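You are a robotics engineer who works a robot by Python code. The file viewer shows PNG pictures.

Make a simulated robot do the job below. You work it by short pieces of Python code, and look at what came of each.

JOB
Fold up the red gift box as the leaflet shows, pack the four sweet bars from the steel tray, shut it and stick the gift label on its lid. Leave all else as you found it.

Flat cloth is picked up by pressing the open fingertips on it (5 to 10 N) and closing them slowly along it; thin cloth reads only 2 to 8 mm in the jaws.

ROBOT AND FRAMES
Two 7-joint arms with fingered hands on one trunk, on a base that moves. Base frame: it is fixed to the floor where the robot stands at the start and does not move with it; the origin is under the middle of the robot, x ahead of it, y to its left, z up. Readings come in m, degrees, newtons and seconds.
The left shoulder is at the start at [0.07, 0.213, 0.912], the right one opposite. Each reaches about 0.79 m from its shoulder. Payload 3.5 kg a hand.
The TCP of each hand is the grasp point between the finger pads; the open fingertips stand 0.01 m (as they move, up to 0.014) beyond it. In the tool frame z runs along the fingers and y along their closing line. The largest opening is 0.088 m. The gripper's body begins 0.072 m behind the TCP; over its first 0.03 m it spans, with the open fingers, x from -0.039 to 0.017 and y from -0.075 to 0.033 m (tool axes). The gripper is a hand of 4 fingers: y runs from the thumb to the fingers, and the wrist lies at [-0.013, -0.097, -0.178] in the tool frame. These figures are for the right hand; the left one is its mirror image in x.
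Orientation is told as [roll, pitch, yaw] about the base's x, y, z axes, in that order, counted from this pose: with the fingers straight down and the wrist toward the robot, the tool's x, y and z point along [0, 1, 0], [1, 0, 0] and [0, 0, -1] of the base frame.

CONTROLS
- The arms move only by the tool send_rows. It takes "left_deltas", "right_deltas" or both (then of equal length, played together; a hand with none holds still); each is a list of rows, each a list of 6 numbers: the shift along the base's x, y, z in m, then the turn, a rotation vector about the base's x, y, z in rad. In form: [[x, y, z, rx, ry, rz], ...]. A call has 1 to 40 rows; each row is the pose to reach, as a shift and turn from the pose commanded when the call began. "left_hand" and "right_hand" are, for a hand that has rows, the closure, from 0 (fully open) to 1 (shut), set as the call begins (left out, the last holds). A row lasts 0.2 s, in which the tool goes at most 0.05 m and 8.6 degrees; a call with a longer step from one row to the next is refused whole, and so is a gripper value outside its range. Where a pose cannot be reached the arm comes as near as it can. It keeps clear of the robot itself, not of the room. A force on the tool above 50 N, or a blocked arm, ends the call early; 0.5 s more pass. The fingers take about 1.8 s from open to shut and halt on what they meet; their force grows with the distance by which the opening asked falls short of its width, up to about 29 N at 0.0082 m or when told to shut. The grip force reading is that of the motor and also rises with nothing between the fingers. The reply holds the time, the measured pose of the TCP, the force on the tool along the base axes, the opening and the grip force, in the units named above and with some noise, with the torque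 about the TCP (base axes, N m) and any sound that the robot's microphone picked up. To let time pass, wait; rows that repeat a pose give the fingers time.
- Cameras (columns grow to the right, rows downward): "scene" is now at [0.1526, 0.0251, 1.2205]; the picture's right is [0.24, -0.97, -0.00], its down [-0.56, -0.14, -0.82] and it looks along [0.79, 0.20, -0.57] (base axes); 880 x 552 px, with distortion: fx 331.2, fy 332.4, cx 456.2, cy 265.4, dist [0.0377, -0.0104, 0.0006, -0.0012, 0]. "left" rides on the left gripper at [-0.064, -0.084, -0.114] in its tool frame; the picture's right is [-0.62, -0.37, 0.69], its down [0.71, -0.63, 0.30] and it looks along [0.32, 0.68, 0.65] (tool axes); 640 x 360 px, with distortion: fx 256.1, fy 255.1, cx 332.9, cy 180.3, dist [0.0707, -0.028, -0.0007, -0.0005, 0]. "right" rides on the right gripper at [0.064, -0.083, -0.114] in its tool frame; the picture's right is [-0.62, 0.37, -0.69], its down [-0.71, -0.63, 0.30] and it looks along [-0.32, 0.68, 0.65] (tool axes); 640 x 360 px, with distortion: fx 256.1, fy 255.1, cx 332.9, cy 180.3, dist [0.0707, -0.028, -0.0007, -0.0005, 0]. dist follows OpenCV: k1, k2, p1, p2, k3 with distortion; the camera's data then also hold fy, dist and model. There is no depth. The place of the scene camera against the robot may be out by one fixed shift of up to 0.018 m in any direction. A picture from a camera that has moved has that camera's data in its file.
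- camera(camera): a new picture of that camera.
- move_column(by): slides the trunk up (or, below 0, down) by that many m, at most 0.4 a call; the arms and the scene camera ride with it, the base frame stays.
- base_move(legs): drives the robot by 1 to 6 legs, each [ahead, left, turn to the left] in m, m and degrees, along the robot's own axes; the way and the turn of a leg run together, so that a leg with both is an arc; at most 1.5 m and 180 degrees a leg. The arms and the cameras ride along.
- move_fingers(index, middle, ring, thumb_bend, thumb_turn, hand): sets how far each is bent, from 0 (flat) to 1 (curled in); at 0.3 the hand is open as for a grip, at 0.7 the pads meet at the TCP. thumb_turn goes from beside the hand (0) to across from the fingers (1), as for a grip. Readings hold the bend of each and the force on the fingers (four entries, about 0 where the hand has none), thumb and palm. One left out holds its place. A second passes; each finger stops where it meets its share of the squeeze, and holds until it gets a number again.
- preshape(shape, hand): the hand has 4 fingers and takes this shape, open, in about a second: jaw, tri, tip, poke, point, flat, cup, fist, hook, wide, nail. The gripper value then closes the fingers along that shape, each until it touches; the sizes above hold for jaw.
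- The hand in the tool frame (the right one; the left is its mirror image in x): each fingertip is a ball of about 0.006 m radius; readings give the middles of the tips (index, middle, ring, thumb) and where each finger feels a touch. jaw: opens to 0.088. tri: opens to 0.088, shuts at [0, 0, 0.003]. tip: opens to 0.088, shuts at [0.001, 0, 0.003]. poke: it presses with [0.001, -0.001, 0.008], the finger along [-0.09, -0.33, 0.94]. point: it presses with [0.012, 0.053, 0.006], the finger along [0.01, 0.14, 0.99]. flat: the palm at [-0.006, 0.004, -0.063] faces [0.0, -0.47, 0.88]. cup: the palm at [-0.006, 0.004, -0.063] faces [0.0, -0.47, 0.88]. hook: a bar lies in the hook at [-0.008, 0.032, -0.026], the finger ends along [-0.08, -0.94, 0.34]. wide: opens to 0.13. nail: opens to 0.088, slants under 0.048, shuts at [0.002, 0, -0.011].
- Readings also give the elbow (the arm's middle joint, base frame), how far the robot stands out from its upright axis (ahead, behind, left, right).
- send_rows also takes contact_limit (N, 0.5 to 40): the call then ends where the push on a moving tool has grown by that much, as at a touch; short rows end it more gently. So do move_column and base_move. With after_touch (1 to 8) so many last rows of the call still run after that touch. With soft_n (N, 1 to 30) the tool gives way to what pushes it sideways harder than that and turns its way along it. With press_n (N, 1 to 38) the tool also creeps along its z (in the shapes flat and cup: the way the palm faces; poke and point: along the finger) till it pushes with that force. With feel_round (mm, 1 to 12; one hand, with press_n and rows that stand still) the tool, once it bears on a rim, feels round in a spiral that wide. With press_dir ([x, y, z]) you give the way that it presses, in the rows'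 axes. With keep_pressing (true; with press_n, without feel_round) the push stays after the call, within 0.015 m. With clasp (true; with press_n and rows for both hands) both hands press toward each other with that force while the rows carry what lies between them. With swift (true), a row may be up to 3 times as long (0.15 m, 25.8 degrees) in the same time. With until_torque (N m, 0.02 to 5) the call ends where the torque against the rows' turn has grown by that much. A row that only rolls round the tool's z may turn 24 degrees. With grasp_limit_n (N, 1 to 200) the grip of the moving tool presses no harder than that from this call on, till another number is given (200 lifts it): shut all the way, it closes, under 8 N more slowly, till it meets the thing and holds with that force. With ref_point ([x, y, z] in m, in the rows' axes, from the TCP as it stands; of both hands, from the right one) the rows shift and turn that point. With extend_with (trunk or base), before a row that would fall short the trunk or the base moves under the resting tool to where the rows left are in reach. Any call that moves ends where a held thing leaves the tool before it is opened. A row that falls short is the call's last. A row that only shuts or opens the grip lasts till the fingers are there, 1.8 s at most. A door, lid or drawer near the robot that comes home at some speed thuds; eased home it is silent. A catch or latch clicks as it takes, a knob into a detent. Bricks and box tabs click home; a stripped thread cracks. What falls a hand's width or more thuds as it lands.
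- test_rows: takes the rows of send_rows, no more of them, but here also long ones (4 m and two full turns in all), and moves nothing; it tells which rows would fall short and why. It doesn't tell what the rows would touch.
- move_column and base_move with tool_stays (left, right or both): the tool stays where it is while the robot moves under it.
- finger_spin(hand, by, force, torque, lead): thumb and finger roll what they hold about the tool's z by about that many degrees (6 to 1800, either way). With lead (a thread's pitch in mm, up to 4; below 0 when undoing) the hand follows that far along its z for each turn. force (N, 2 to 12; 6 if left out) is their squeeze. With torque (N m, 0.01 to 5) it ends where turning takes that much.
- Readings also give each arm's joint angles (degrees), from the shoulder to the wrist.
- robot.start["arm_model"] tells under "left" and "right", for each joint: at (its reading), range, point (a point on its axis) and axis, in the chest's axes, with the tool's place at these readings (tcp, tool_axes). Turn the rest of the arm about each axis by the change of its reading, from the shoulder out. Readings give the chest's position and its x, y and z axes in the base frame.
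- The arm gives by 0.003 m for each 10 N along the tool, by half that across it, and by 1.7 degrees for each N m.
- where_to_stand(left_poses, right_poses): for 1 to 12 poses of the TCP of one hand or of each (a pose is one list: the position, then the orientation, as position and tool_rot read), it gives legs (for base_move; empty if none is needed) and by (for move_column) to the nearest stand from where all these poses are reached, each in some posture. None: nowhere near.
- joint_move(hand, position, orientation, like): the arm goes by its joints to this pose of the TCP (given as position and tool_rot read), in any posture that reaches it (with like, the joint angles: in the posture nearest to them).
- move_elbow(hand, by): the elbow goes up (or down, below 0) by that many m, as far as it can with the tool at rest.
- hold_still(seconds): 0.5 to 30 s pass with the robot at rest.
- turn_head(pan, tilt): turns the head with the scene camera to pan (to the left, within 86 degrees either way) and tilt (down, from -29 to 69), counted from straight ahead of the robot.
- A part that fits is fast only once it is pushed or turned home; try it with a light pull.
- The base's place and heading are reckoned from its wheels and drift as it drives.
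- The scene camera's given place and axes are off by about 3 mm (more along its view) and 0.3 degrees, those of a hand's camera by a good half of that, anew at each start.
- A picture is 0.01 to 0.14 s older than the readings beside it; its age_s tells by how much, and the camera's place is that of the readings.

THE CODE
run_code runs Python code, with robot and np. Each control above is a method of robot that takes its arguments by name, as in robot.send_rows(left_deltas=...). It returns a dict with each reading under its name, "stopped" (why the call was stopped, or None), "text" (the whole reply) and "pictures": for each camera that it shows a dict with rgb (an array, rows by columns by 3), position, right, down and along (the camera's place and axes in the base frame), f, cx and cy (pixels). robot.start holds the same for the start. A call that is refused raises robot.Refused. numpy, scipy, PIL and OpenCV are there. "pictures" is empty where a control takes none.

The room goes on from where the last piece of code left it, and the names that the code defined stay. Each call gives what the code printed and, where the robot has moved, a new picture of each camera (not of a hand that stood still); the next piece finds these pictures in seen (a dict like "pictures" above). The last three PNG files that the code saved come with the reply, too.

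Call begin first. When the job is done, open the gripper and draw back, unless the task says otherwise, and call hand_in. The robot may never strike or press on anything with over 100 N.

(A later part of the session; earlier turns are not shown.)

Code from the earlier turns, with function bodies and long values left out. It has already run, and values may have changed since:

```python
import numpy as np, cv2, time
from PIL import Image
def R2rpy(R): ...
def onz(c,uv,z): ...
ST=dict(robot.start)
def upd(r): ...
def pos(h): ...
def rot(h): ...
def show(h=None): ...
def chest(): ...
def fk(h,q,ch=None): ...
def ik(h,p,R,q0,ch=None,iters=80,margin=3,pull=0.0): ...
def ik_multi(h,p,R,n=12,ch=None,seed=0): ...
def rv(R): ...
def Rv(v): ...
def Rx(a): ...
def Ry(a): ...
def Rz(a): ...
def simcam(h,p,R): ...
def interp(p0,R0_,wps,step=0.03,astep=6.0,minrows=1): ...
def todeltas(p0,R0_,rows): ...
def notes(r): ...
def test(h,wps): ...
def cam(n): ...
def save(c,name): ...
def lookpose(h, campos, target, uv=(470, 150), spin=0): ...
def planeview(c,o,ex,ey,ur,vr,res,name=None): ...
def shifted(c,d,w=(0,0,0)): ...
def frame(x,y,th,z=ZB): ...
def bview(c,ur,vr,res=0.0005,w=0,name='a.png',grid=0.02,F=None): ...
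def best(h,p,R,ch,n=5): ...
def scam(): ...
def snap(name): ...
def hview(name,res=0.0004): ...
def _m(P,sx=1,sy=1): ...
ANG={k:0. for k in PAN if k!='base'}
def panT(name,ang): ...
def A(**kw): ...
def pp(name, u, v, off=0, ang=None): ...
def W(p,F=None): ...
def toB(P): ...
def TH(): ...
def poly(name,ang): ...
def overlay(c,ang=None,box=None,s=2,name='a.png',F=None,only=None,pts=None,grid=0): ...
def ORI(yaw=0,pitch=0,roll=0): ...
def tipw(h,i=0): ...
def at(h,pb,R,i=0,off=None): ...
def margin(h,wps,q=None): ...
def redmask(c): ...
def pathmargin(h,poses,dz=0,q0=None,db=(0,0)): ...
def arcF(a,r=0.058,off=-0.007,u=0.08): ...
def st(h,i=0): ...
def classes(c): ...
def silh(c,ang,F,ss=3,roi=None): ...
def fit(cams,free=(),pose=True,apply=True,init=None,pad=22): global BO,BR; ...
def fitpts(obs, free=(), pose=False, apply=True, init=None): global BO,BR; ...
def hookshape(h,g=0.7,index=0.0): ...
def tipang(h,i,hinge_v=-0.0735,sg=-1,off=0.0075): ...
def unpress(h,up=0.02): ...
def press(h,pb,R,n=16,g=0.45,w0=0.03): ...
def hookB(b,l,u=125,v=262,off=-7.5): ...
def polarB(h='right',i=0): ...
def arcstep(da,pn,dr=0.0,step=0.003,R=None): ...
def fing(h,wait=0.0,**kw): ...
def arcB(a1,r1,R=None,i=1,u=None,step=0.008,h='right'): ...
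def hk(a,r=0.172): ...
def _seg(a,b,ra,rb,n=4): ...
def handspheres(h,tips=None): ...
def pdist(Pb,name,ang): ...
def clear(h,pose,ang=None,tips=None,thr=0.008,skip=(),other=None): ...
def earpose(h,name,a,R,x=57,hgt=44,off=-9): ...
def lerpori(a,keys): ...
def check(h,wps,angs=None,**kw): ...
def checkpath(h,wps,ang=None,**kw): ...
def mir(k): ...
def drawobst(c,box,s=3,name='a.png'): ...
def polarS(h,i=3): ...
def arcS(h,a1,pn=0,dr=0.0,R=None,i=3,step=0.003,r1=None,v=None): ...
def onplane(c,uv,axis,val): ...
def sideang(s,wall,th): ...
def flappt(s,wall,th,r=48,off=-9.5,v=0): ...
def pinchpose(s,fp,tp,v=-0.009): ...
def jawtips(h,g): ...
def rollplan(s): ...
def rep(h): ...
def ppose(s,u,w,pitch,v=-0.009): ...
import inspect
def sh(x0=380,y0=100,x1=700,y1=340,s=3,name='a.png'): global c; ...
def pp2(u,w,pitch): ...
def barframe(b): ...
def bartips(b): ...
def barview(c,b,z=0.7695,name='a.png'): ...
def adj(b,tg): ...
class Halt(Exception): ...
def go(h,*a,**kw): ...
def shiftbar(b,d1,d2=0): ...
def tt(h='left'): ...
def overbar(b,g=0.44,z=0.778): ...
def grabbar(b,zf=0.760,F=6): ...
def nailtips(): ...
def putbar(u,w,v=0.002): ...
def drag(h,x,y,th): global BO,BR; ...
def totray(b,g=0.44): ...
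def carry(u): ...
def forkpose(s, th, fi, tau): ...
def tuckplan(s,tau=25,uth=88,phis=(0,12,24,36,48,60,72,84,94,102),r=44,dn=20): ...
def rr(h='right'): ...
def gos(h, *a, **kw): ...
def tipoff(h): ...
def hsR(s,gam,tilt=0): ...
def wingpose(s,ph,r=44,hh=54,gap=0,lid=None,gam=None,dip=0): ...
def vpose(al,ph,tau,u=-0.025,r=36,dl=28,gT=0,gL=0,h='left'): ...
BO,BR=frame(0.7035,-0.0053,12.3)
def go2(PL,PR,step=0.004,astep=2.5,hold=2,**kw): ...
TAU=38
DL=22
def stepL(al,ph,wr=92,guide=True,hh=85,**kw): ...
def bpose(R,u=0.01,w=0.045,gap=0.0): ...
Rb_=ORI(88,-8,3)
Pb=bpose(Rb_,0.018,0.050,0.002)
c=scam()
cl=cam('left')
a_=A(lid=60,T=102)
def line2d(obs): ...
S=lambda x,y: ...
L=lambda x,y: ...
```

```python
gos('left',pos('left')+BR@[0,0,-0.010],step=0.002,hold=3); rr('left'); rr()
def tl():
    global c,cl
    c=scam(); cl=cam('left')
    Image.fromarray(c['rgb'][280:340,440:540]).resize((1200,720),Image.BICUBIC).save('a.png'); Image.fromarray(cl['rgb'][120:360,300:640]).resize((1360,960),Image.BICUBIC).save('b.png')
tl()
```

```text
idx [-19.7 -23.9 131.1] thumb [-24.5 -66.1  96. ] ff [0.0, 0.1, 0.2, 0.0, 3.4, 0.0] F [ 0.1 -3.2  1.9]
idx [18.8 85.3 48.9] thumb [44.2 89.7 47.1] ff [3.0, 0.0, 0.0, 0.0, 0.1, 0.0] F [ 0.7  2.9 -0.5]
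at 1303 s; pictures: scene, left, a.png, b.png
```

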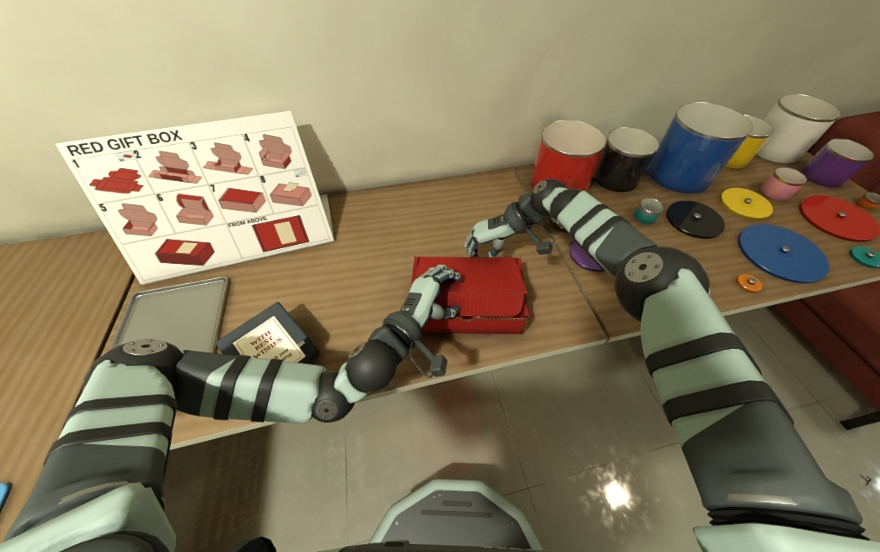

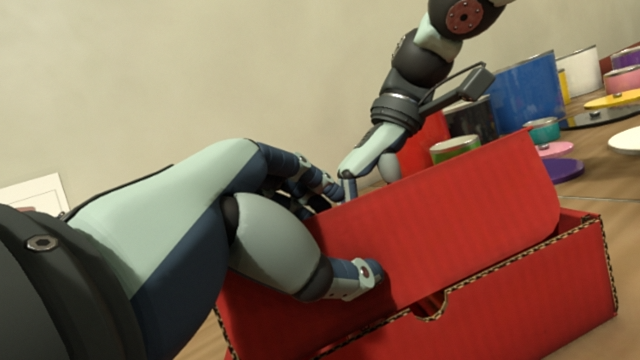

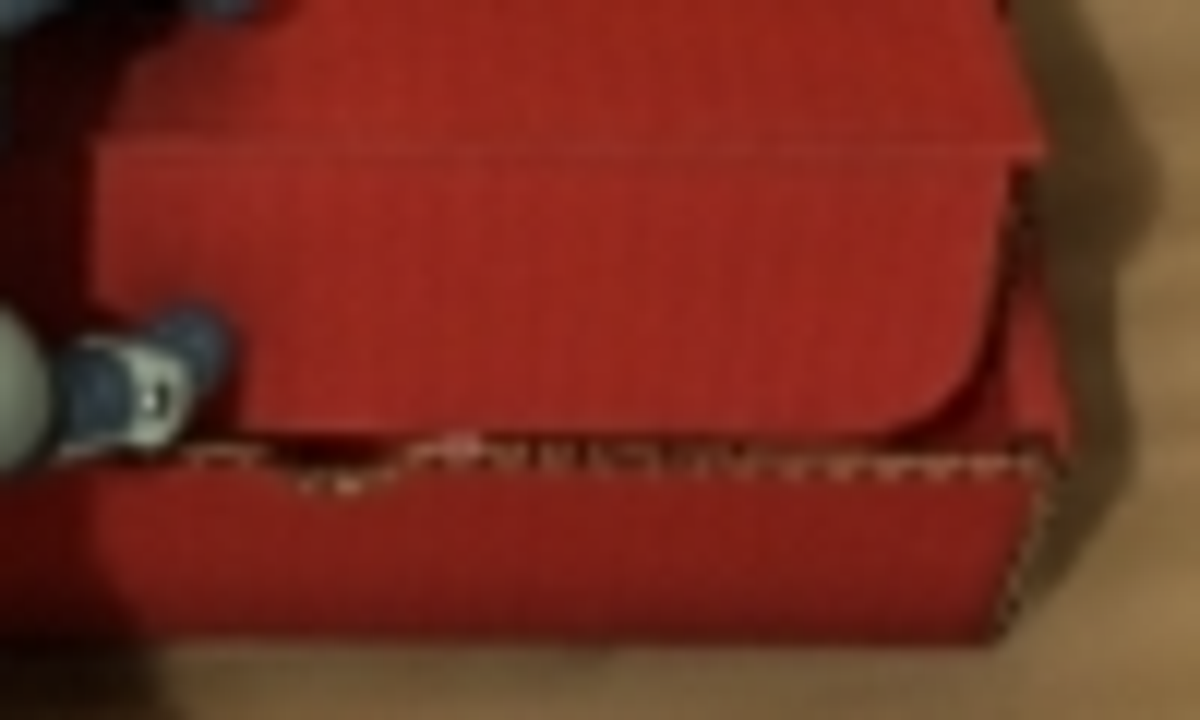

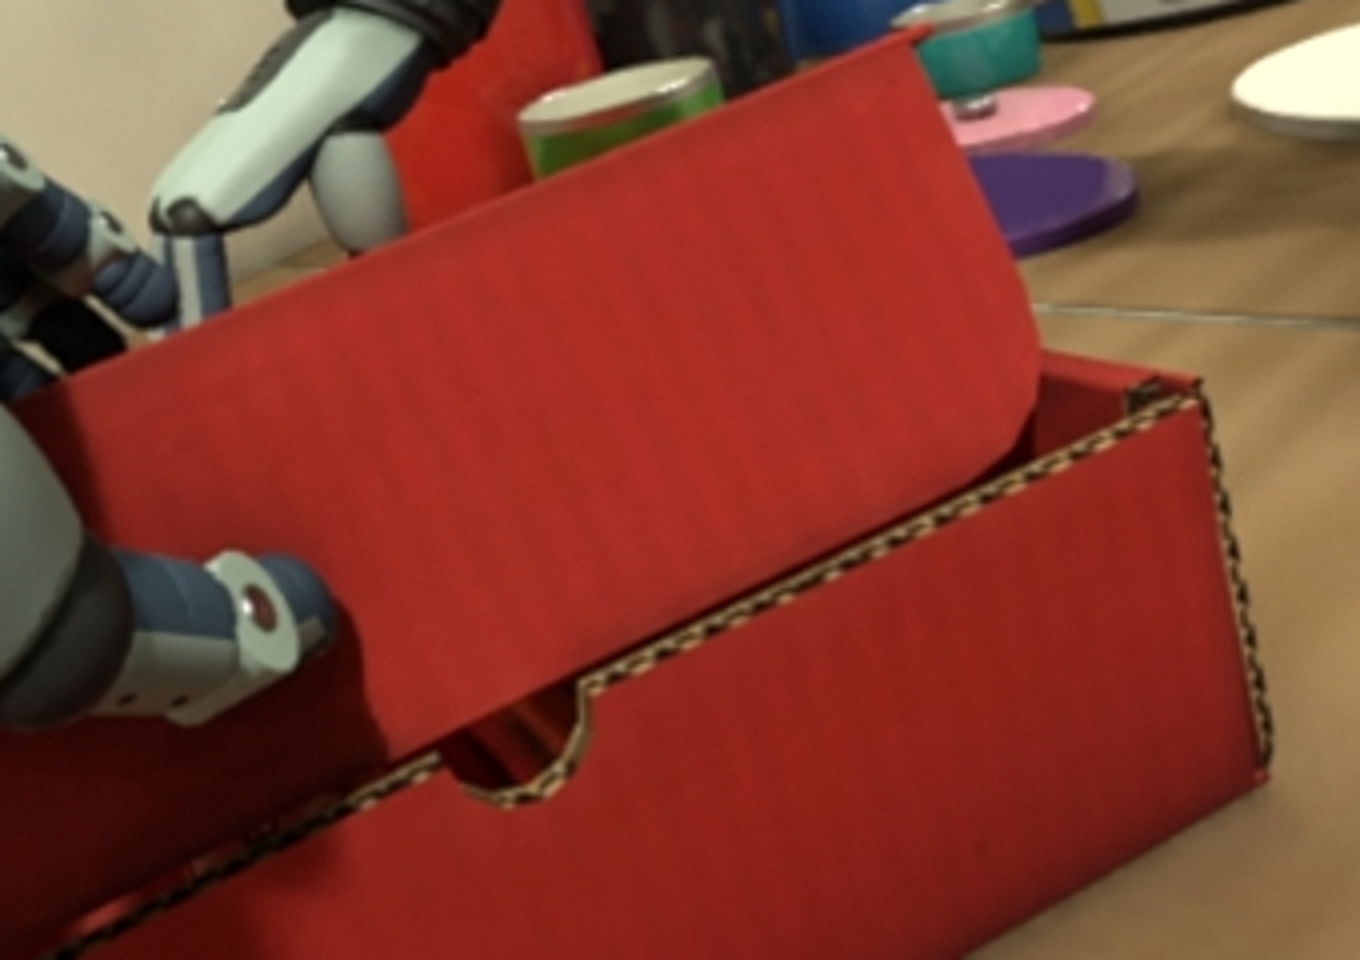

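```python
gos('left',pos('left')+BR@[0,-0.0005,-0.004],step=0.002,hold=2); rr('left')
gos('left',pos('left')+BR@[0,-0.0025,-0.005],step=0.002,hold=3); rr('left'); rr(); tl()
```

```text
idx [-20.7 -24.8 125.6] thumb [-24.4 -67.7  90.9] ff [0.0, 0.0, 1.1, 0.0, 2.7, 0.0] F [-0.3 -3.1  2.6]
idx [-22.5 -28.2 121.5] thumb [-25.7 -70.5  85.9] ff [0.0, 0.0, 3.2, 0.0, 2.1, 0.0] F [ 0.8 -1.6  3.6]
idx [17.5 85.1 49.3] thumb [44.1 89.4 47.3] ff [2.5, 0.0, 0.0, 0.0, 0.0, 0.1] F [ 0.3  3.  -0.5]
at 1306 s; pictures: scene, left, a.png, b.png
```

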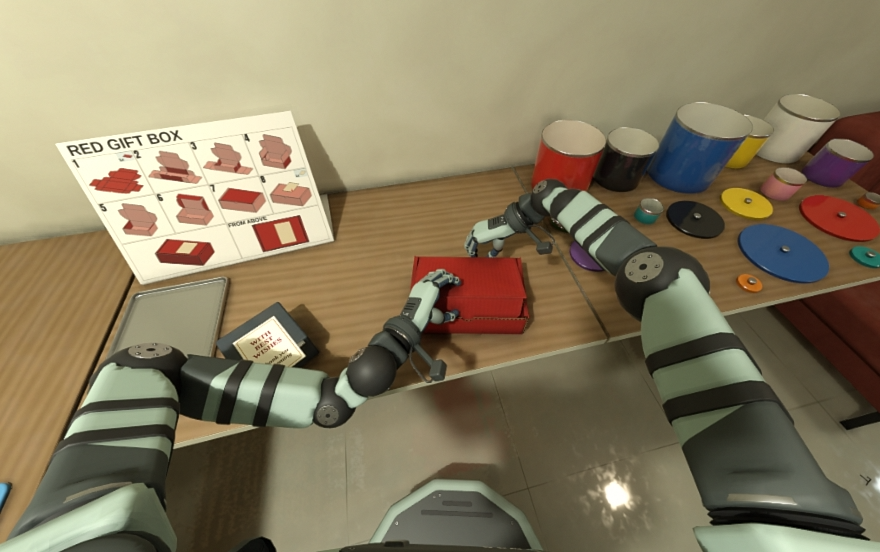

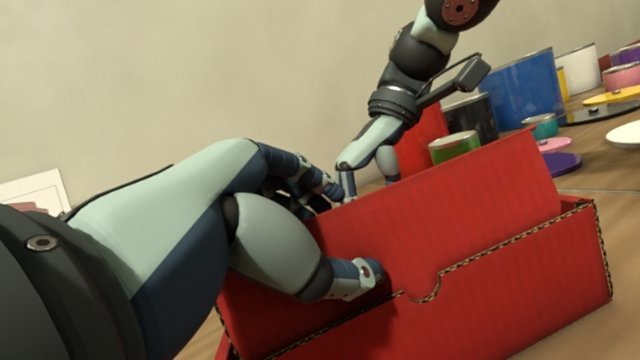

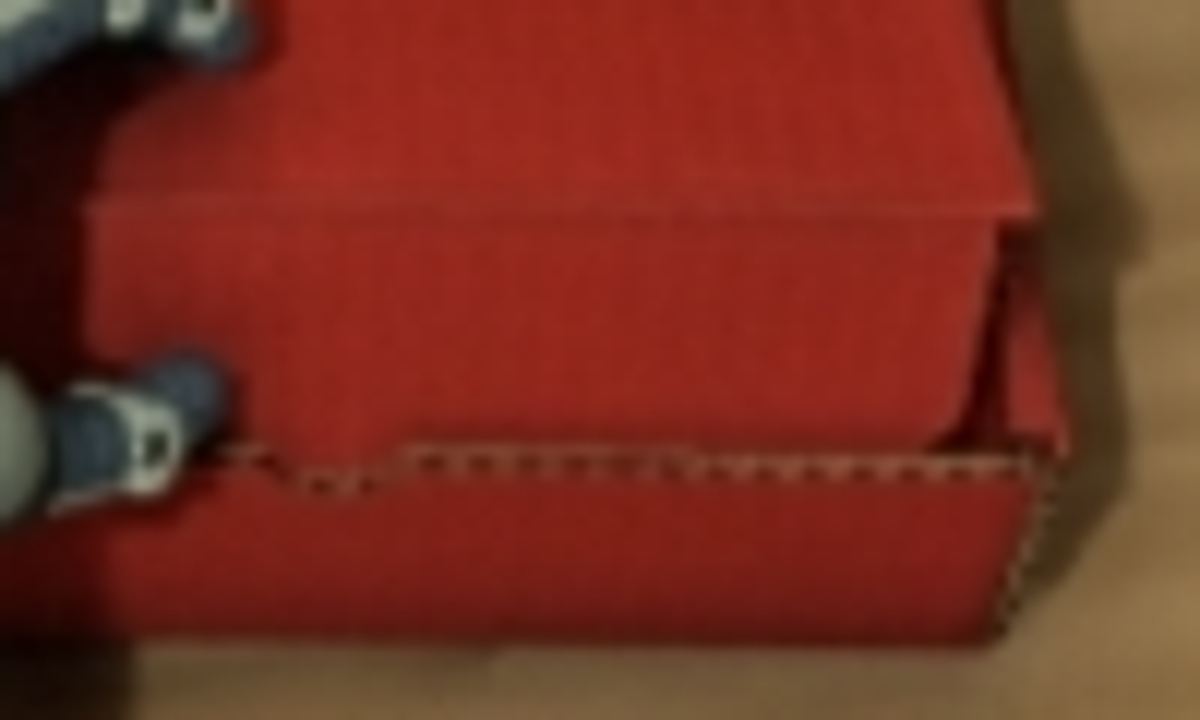

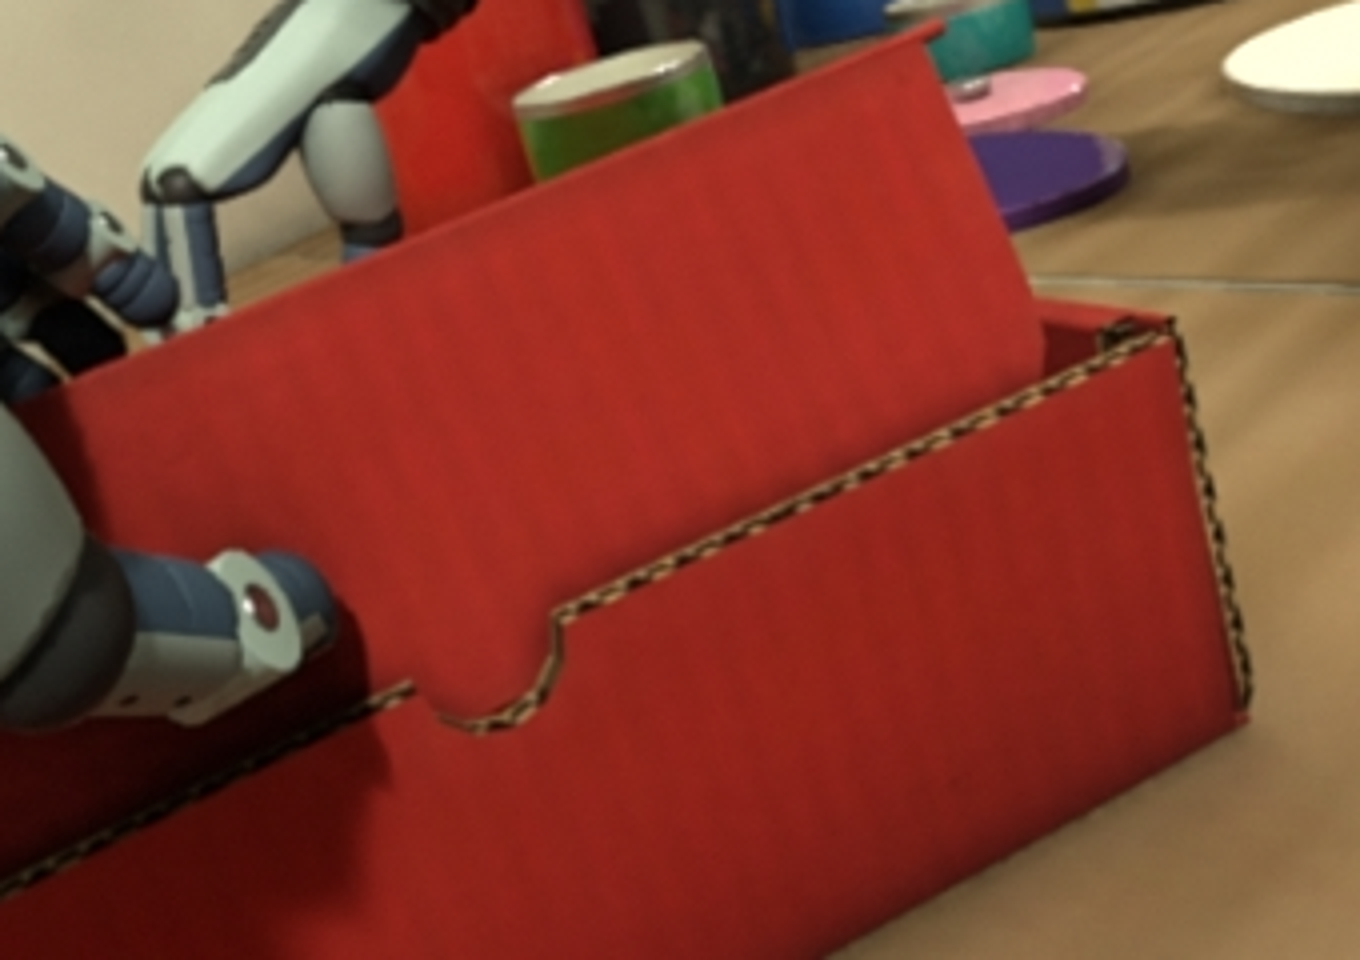

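```python
BO=BO+BR@[0,0.004,0]
rt=toB(tipw('left',2)); print(rt)
def lidcoord(q,al):
    ang=A(lid=al); o_=pp('lid',0,285,0,ang); t=(pp('lid',0,185,0,ang)-o_)/0.1; n=(pp('lid',0,285,-1000,ang)-o_); return (q-o_)@t*1000,(q-o_)@n*1000
for al in (64,66,68,70): print(al,np.round(lidcoord(rt,al),1))
g0=vpose(61,105,TAU,dl=DL)[1]
def lidpress(al,R,g,dl,u=-0.035,off=9,h='left'):
    ang=A(lid=al); T=(BR.T@R@jawtips(h,g).T).T; n=pp('lid',0,285,-1000,ang)-pp('lid',0,285,0,ang)
    q=pp('lid',u*1000,285-dl,-off,ang)-T[1]; q=q+n*((T[1]@n)-min(T[i]@n for i in range(3)))
    return (W(q),R)
print(np.round(lidcoord(toB(tipw('left',1)),68),1),g0,R2rpy(BR.T@rot('left')))
```

```text
[-0.0449 -0.0222  0.1108]
64 [38.6 -3.5]
66 [38.5  0.1]
68 [38.6  3.7]
70 [38.8  7.3]
[34.1  6. ] 0.5097479115474903 [-38.1 -36.9  90.1]
at 1306 s; pictures: none, as the robot has not moved
```

```python
from scipy.spatial.transform import Rotation as Rot, Slerp
Ra=rot('left'); R1=ORI(-35,-10); sl=Slerp([0,1],Rot.from_matrix([Ra,R1]))
wps=[lidpress(68.8+2*t,sl(t).as_matrix(),g0,34,u=-0.034,off=4.5) for t in (0.15,0.3,0.5,0.75,1.0)]
print([np.round(toB(p+R@jawtips('left',g0)[3])*1000).tolist() for p,R in wps]); print(margin('left',wps+[lidpress(90,R1,g0,34,off=4.5)])[0])
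gos('left',wps=wps,step=0.003,astep=2.5); rr('left')
for al in (76,81,85):
    gos('left',wps=[lidpress(al,R1,g0,34,u=-0.034,off=4.5)],step=0.003,hold=2); rr('left')
tl()
```

```text
[[-33.0, -76.0, 85.0], [-38.0, -78.0, 86.0], [-45.0, -79.0, 89.0], [-52.0, -79.0, 95.0], [-58.0, -77.0, 102.0]]
[18, 16, 16, 17, 18, 19, 22, 22]
idx [-22.5 -34.1 109.5] thumb [-56.5 -76.3 101.7] ff [1.8, 0.0, 0.1, 0.0, 0.1, 0.0] F [-0.3  0.7  1.8]
idx [-22.2 -38.4 101. ] thumb [-57.6 -80.4  93.2] ff [2.3, 0.0, 0.0, 0.0, 0.1, 0.0] F [1.1 1.8 2.3]
idx [-23.5 -42.7  91.4] thumb [-58.  -83.7  84. ] ff [1.5, 0.0, 0.1, 0.0, 0.1, 0.0] F [-0.1 -0.8  1.7]
idx [-22.8 -41.9  82. ] thumb [-58.  -84.7  74. ] ff [0.0, 1.9, 0.0, 0.0, 0.0, 0.0] F [ 0.1 -0.5  1.4]
at 1315 s; pictures: scene, left, a.png, b.png
```

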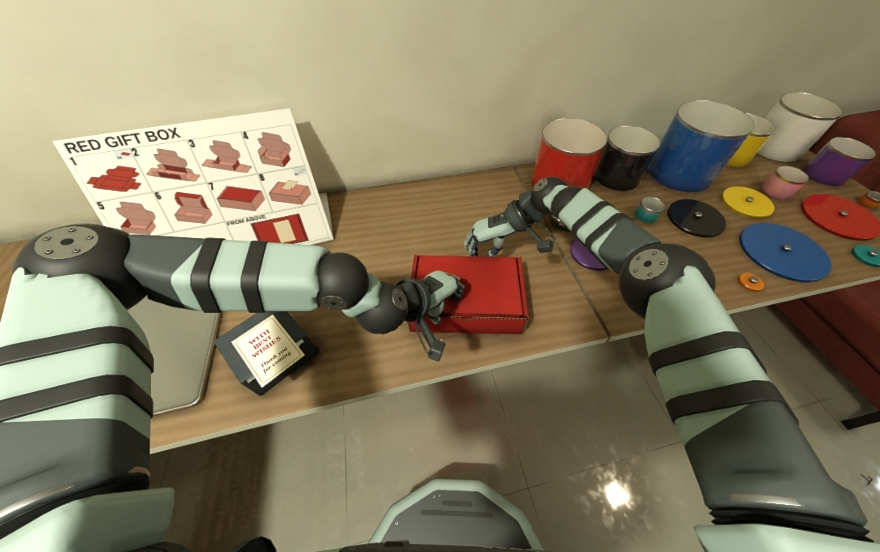

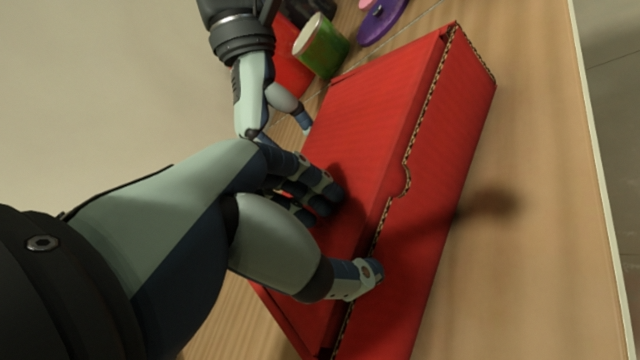

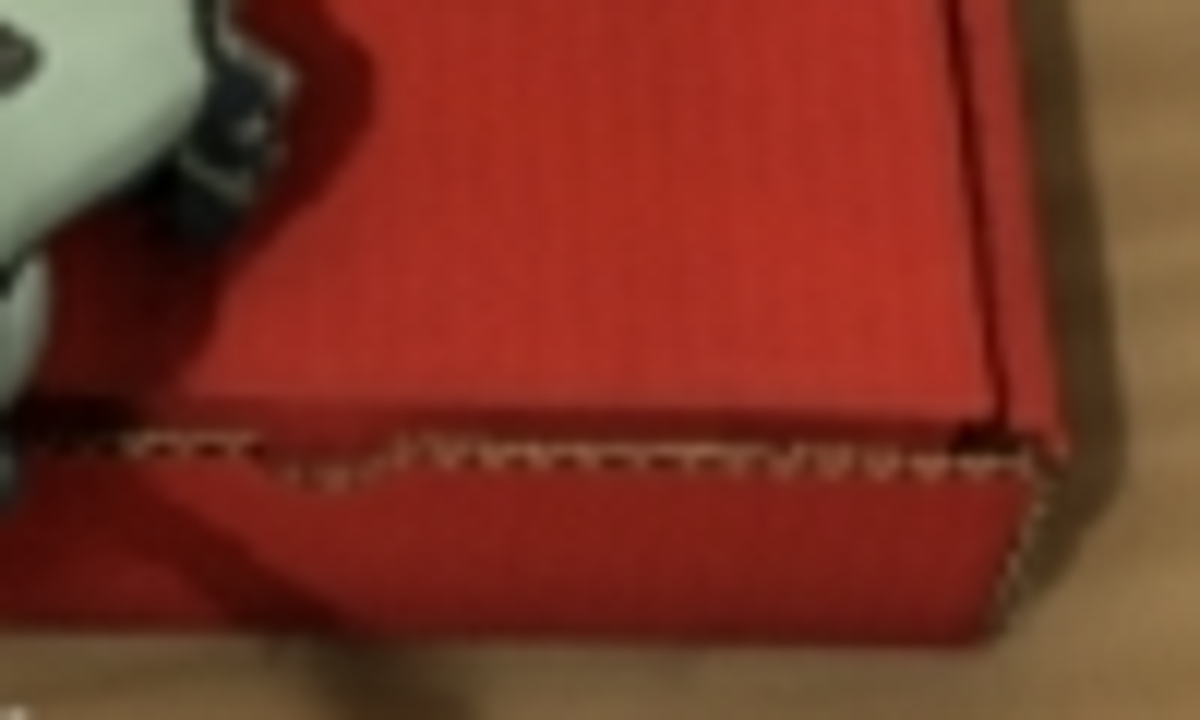

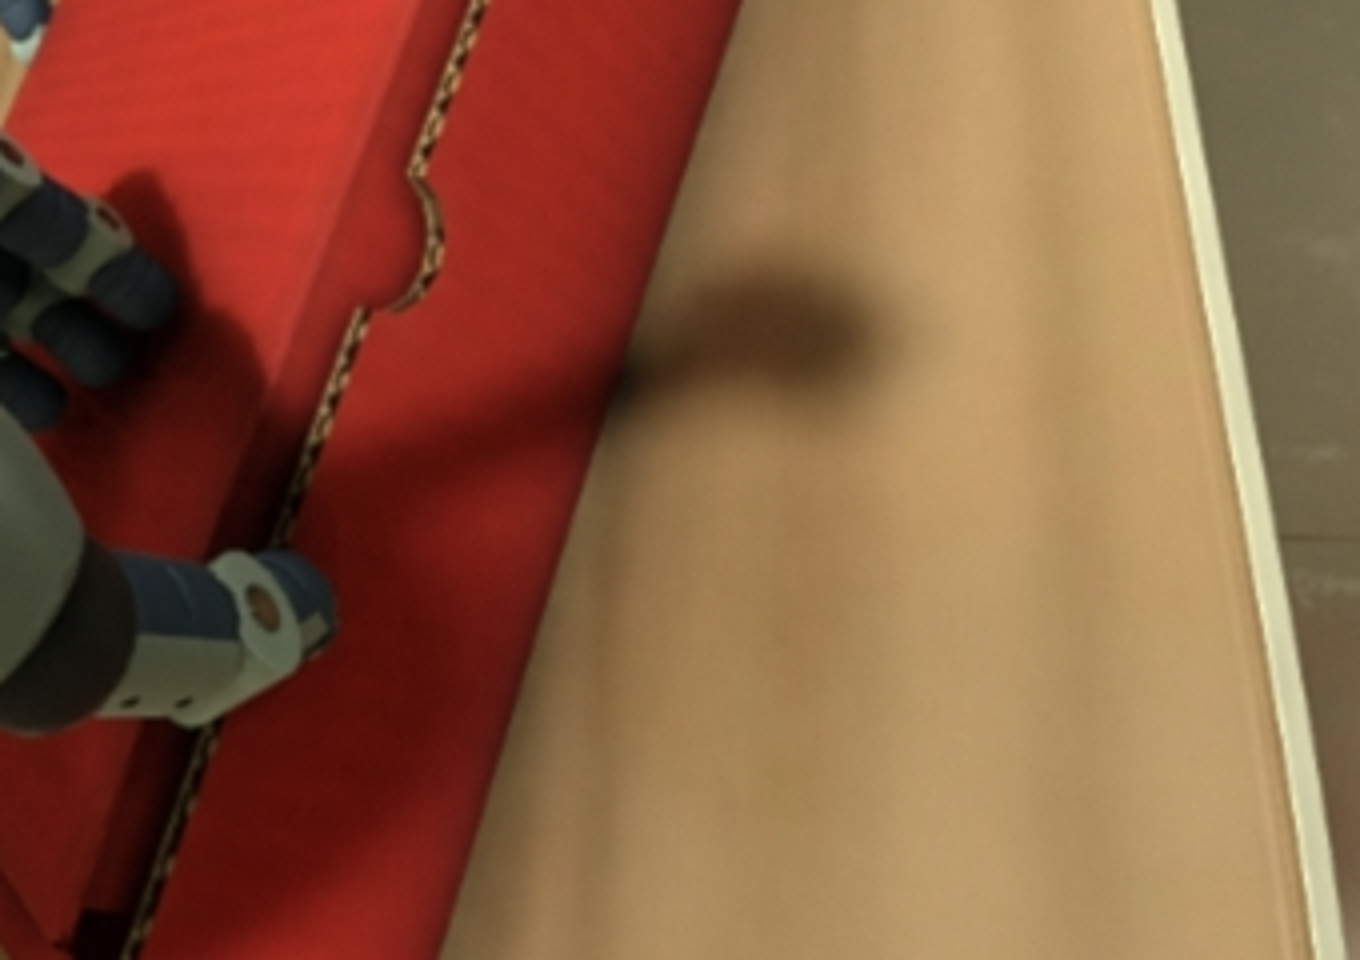

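```python
for k in range(5):
    r=gos('left',pos('left')+[0,0,-0.003],step=0.001,hold=2); rr('left')
    if sum(ST['left_finger forces'][:3])>5: break
upd(robot.hold_still(seconds=3)); rr('left'); st('left',1)
cA=cam('left'); Image.fromarray(cA['rgb']).resize((1280,720),Image.LANCZOS).save('c.png')
for k in range(5):
    gos('left',pos('left')+[0,0,0.003],step=0.001,hold=2); rr('left')
gos('left',pos('left')+[0,0,0.03],step=0.006); rr('left')
c=scam(); cl=cam('left'); Image.fromarray(c['rgb'][230:350,390:550]).resize((1280,960),Image.BICUBIC).save('a.png'); Image.fromarray(cl['rgb']).resize((1280,720),Image.LANCZOS).save('b.png')
```

```text
idx [-21.6 -43.1  79.8] thumb [-56.9 -85.9  71.8] ff [0.0, 1.7, 0.0, 0.0, 0.0, 0.0] F [-0.8 -0.7  2.1]
idx [-19.8 -40.3  75.5] thumb [-55.  -83.1  67.5] ff [0.0, 1.9, 0.0, 0.0, 0.1, 0.0] F [-1.   0.   1.8]
idx [-20.8 -42.1  74. ] thumb [-56.2 -84.9  66. ] ff [0.1, 1.9, 0.0, 0.0, 0.1, 0.0] F [-0.2  0.1  2.2]
idx [-21.6 -41.1  71.1] thumb [-57.  -83.9  62.8] ff [0.0, 5.6, 0.0, 0.1, 0.0, 0.0] F [-0.1 -0.6  6.1]
idx [-21.5 -41.2  71.4] thumb [-56.9 -83.9  63. ] ff [0.0, 5.8, 0.0, 0.1, 0.1, 0.0] F [ 0.3 -0.3  5.7]
left tip [-32.2 -33.6  71.7] F [ 0.3 -0.3  5.7] ff [0.0, 5.8, 0.0, 0.1, 0.1, 0.0] touch [None, [0.0112, 0.0262, 0.0099], None, None] J [ 97  35  69 122  37  39 -52]
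idx [-20.8 -40.3  72.3] thumb [-56.1 -83.1  64.1] ff [0.0, 2.9, 0.1, 0.0, 0.0, 0.0] F [-0.3 -0.1  3.1]
idx [-19.6 -41.   74.7] thumb [-55.  -83.7  66.7] ff [0.1, 0.0, 0.0, 0.1, 0.0, 0.1] F [ 0.6  0.4 -0.2]
idx [-21.4 -41.2  78.6] thumb [-56.7 -84.   70.6] ff [0.0, 0.0, 0.1, 0.1, 0.1, 0.1] F [ 0.5 -0.4 -0.5]
idx [-19.9 -40.7  81.7] thumb [-55.3 -83.5  73.7] ff [0.0, 0.1, 0.1, 0.0, 0.0, 0.0] F [-0.7  0.1 -0.1]
idx [-19.8 -40.9  85.1] thumb [-55.2 -83.7  77.1] ff [0.0, 0.0, 0.1, 0.0, 0.0, 0.1] F [0.1 0.1 0.1]
idx [-21.  -41.7 114.3] thumb [-56.4 -84.4 106.3] ff [0.0, 0.1, 0.0, 0.0, 0.0, 0.0] F [-0.9  0.1  1.1]
at 1331 s; pictures: scene, left, c.png, a.png, b.png
```

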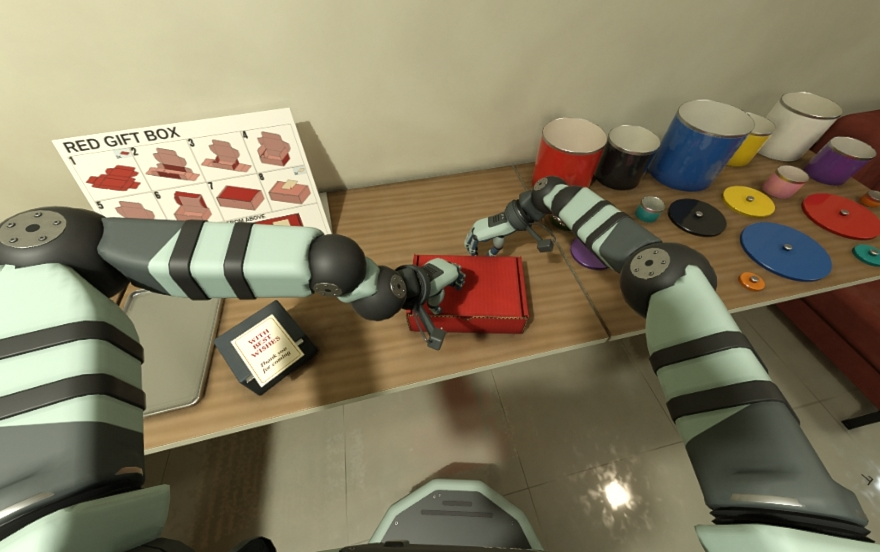

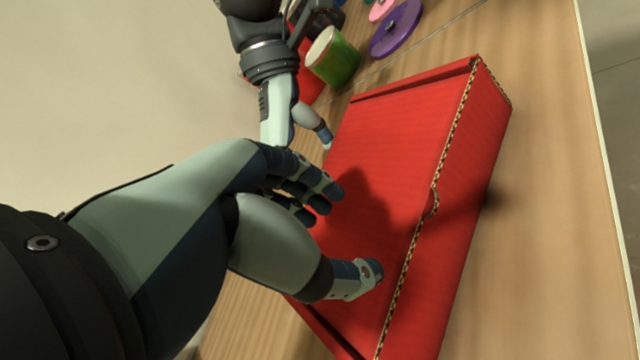

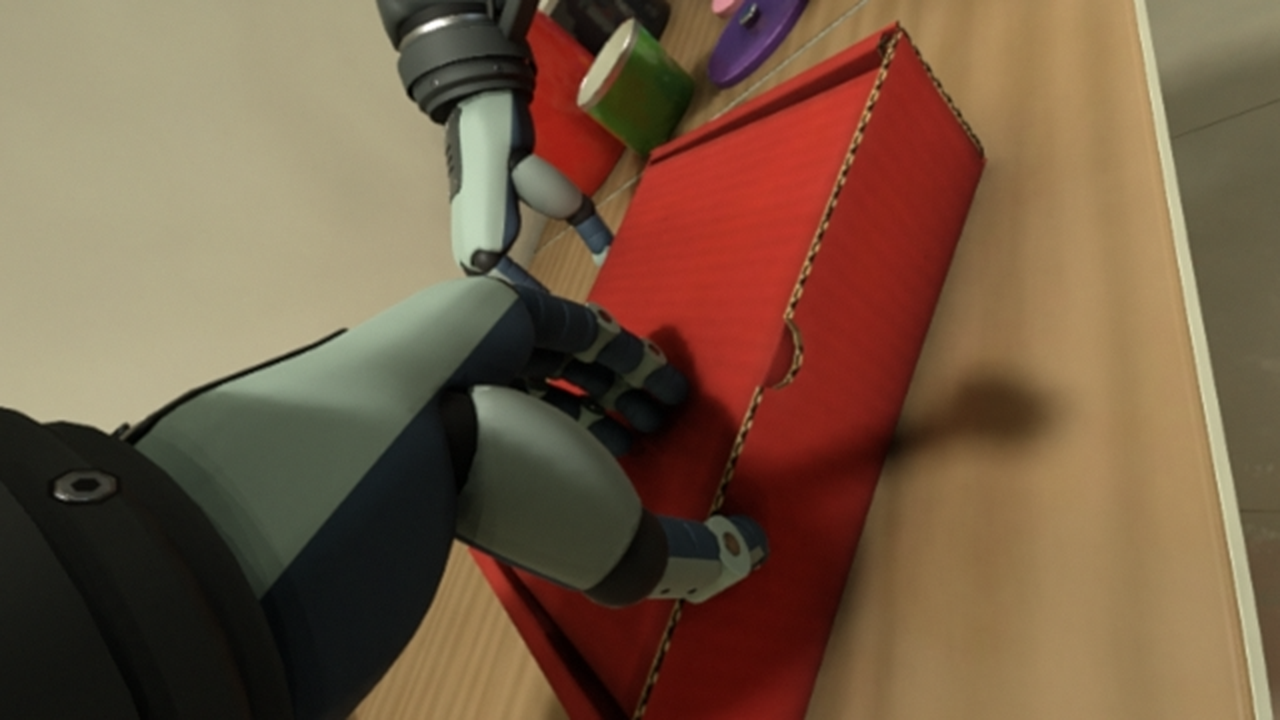

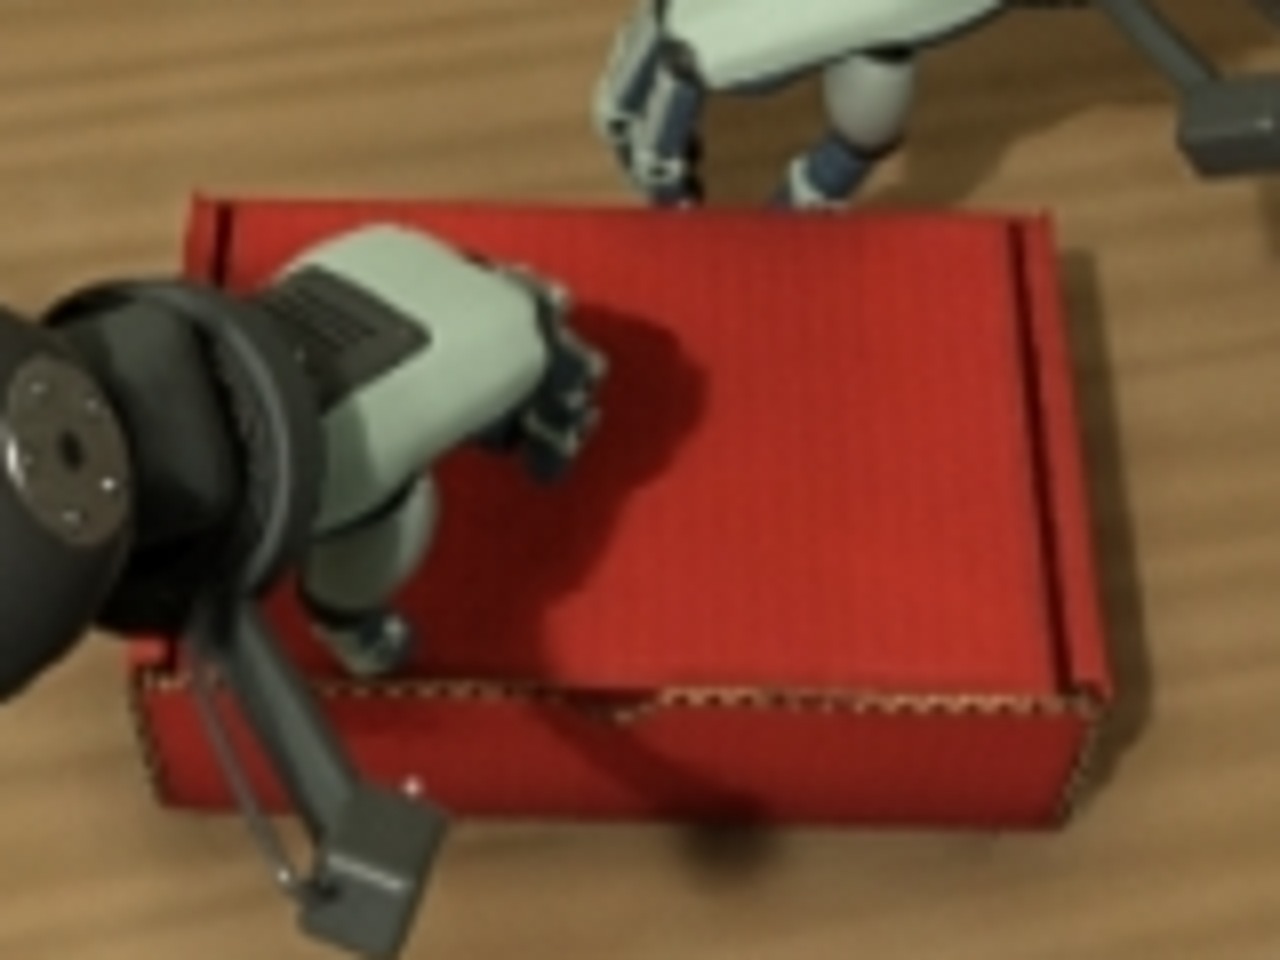

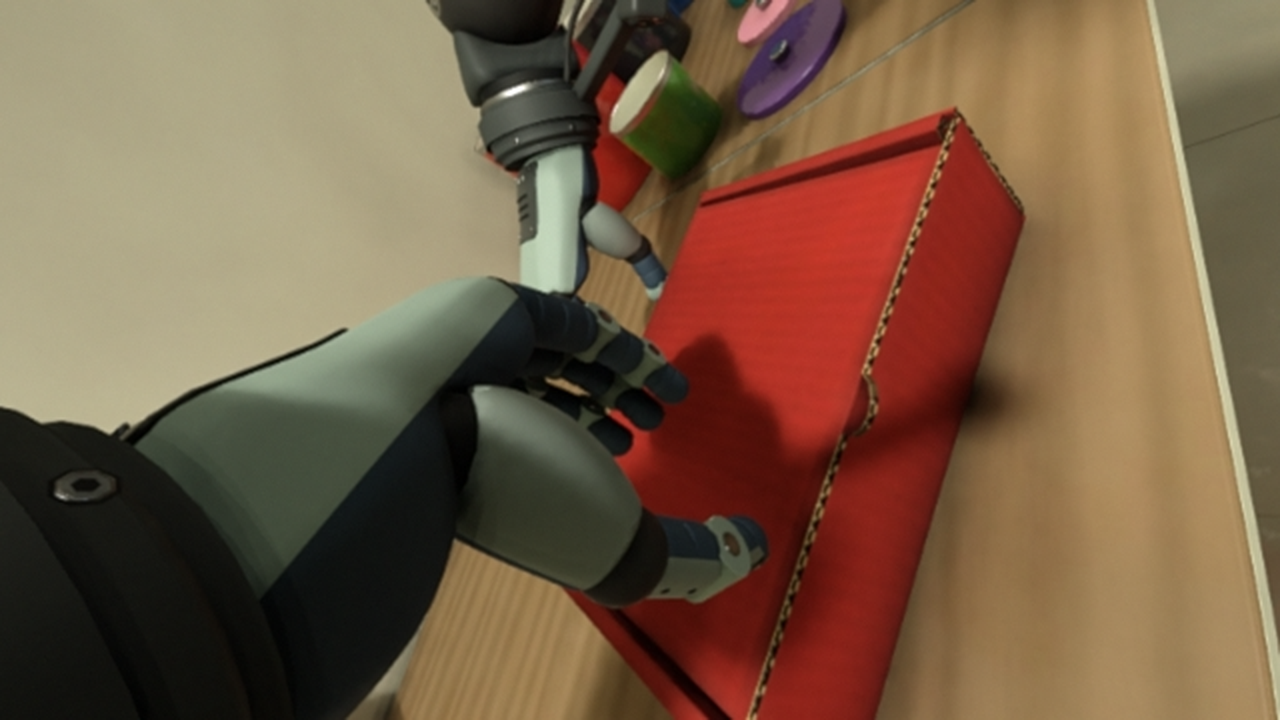

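```python
ANG.update(lid=92,T=90,WR=89,WL=89)
go('right',pos('right')+BR@[0.01,0.002,0.06],step=0.01)
go('right',wps=[(W([0.14,0.06,0.15]),Rb_),(W([0.24,-0.06,0.17]),ORI(60,-30))],step=0.02)
go('left',W([-0.12,-0.02,0.18]),ORI(-60,-10))
c=scam(); fit([c],free=('lid',)); print(BO,TH(),ANG['lid'])
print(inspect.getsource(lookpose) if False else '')
upd(robot.turn_head(pan=35,tilt=55)); cT=scam(); 
Image.fromarray(cT['rgb'][200:400,300:560]).resize((1300,1000),Image.BICUBIC).save('a.png'); print(ST['left_joint angles'],ST['right_joint angles'])
```

```text
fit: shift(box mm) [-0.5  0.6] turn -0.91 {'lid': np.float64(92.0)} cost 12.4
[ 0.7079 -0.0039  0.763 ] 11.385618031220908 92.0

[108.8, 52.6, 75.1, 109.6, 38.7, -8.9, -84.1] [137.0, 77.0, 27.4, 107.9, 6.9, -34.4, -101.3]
at 1341 s; pictures: scene, right, left, a.png
```

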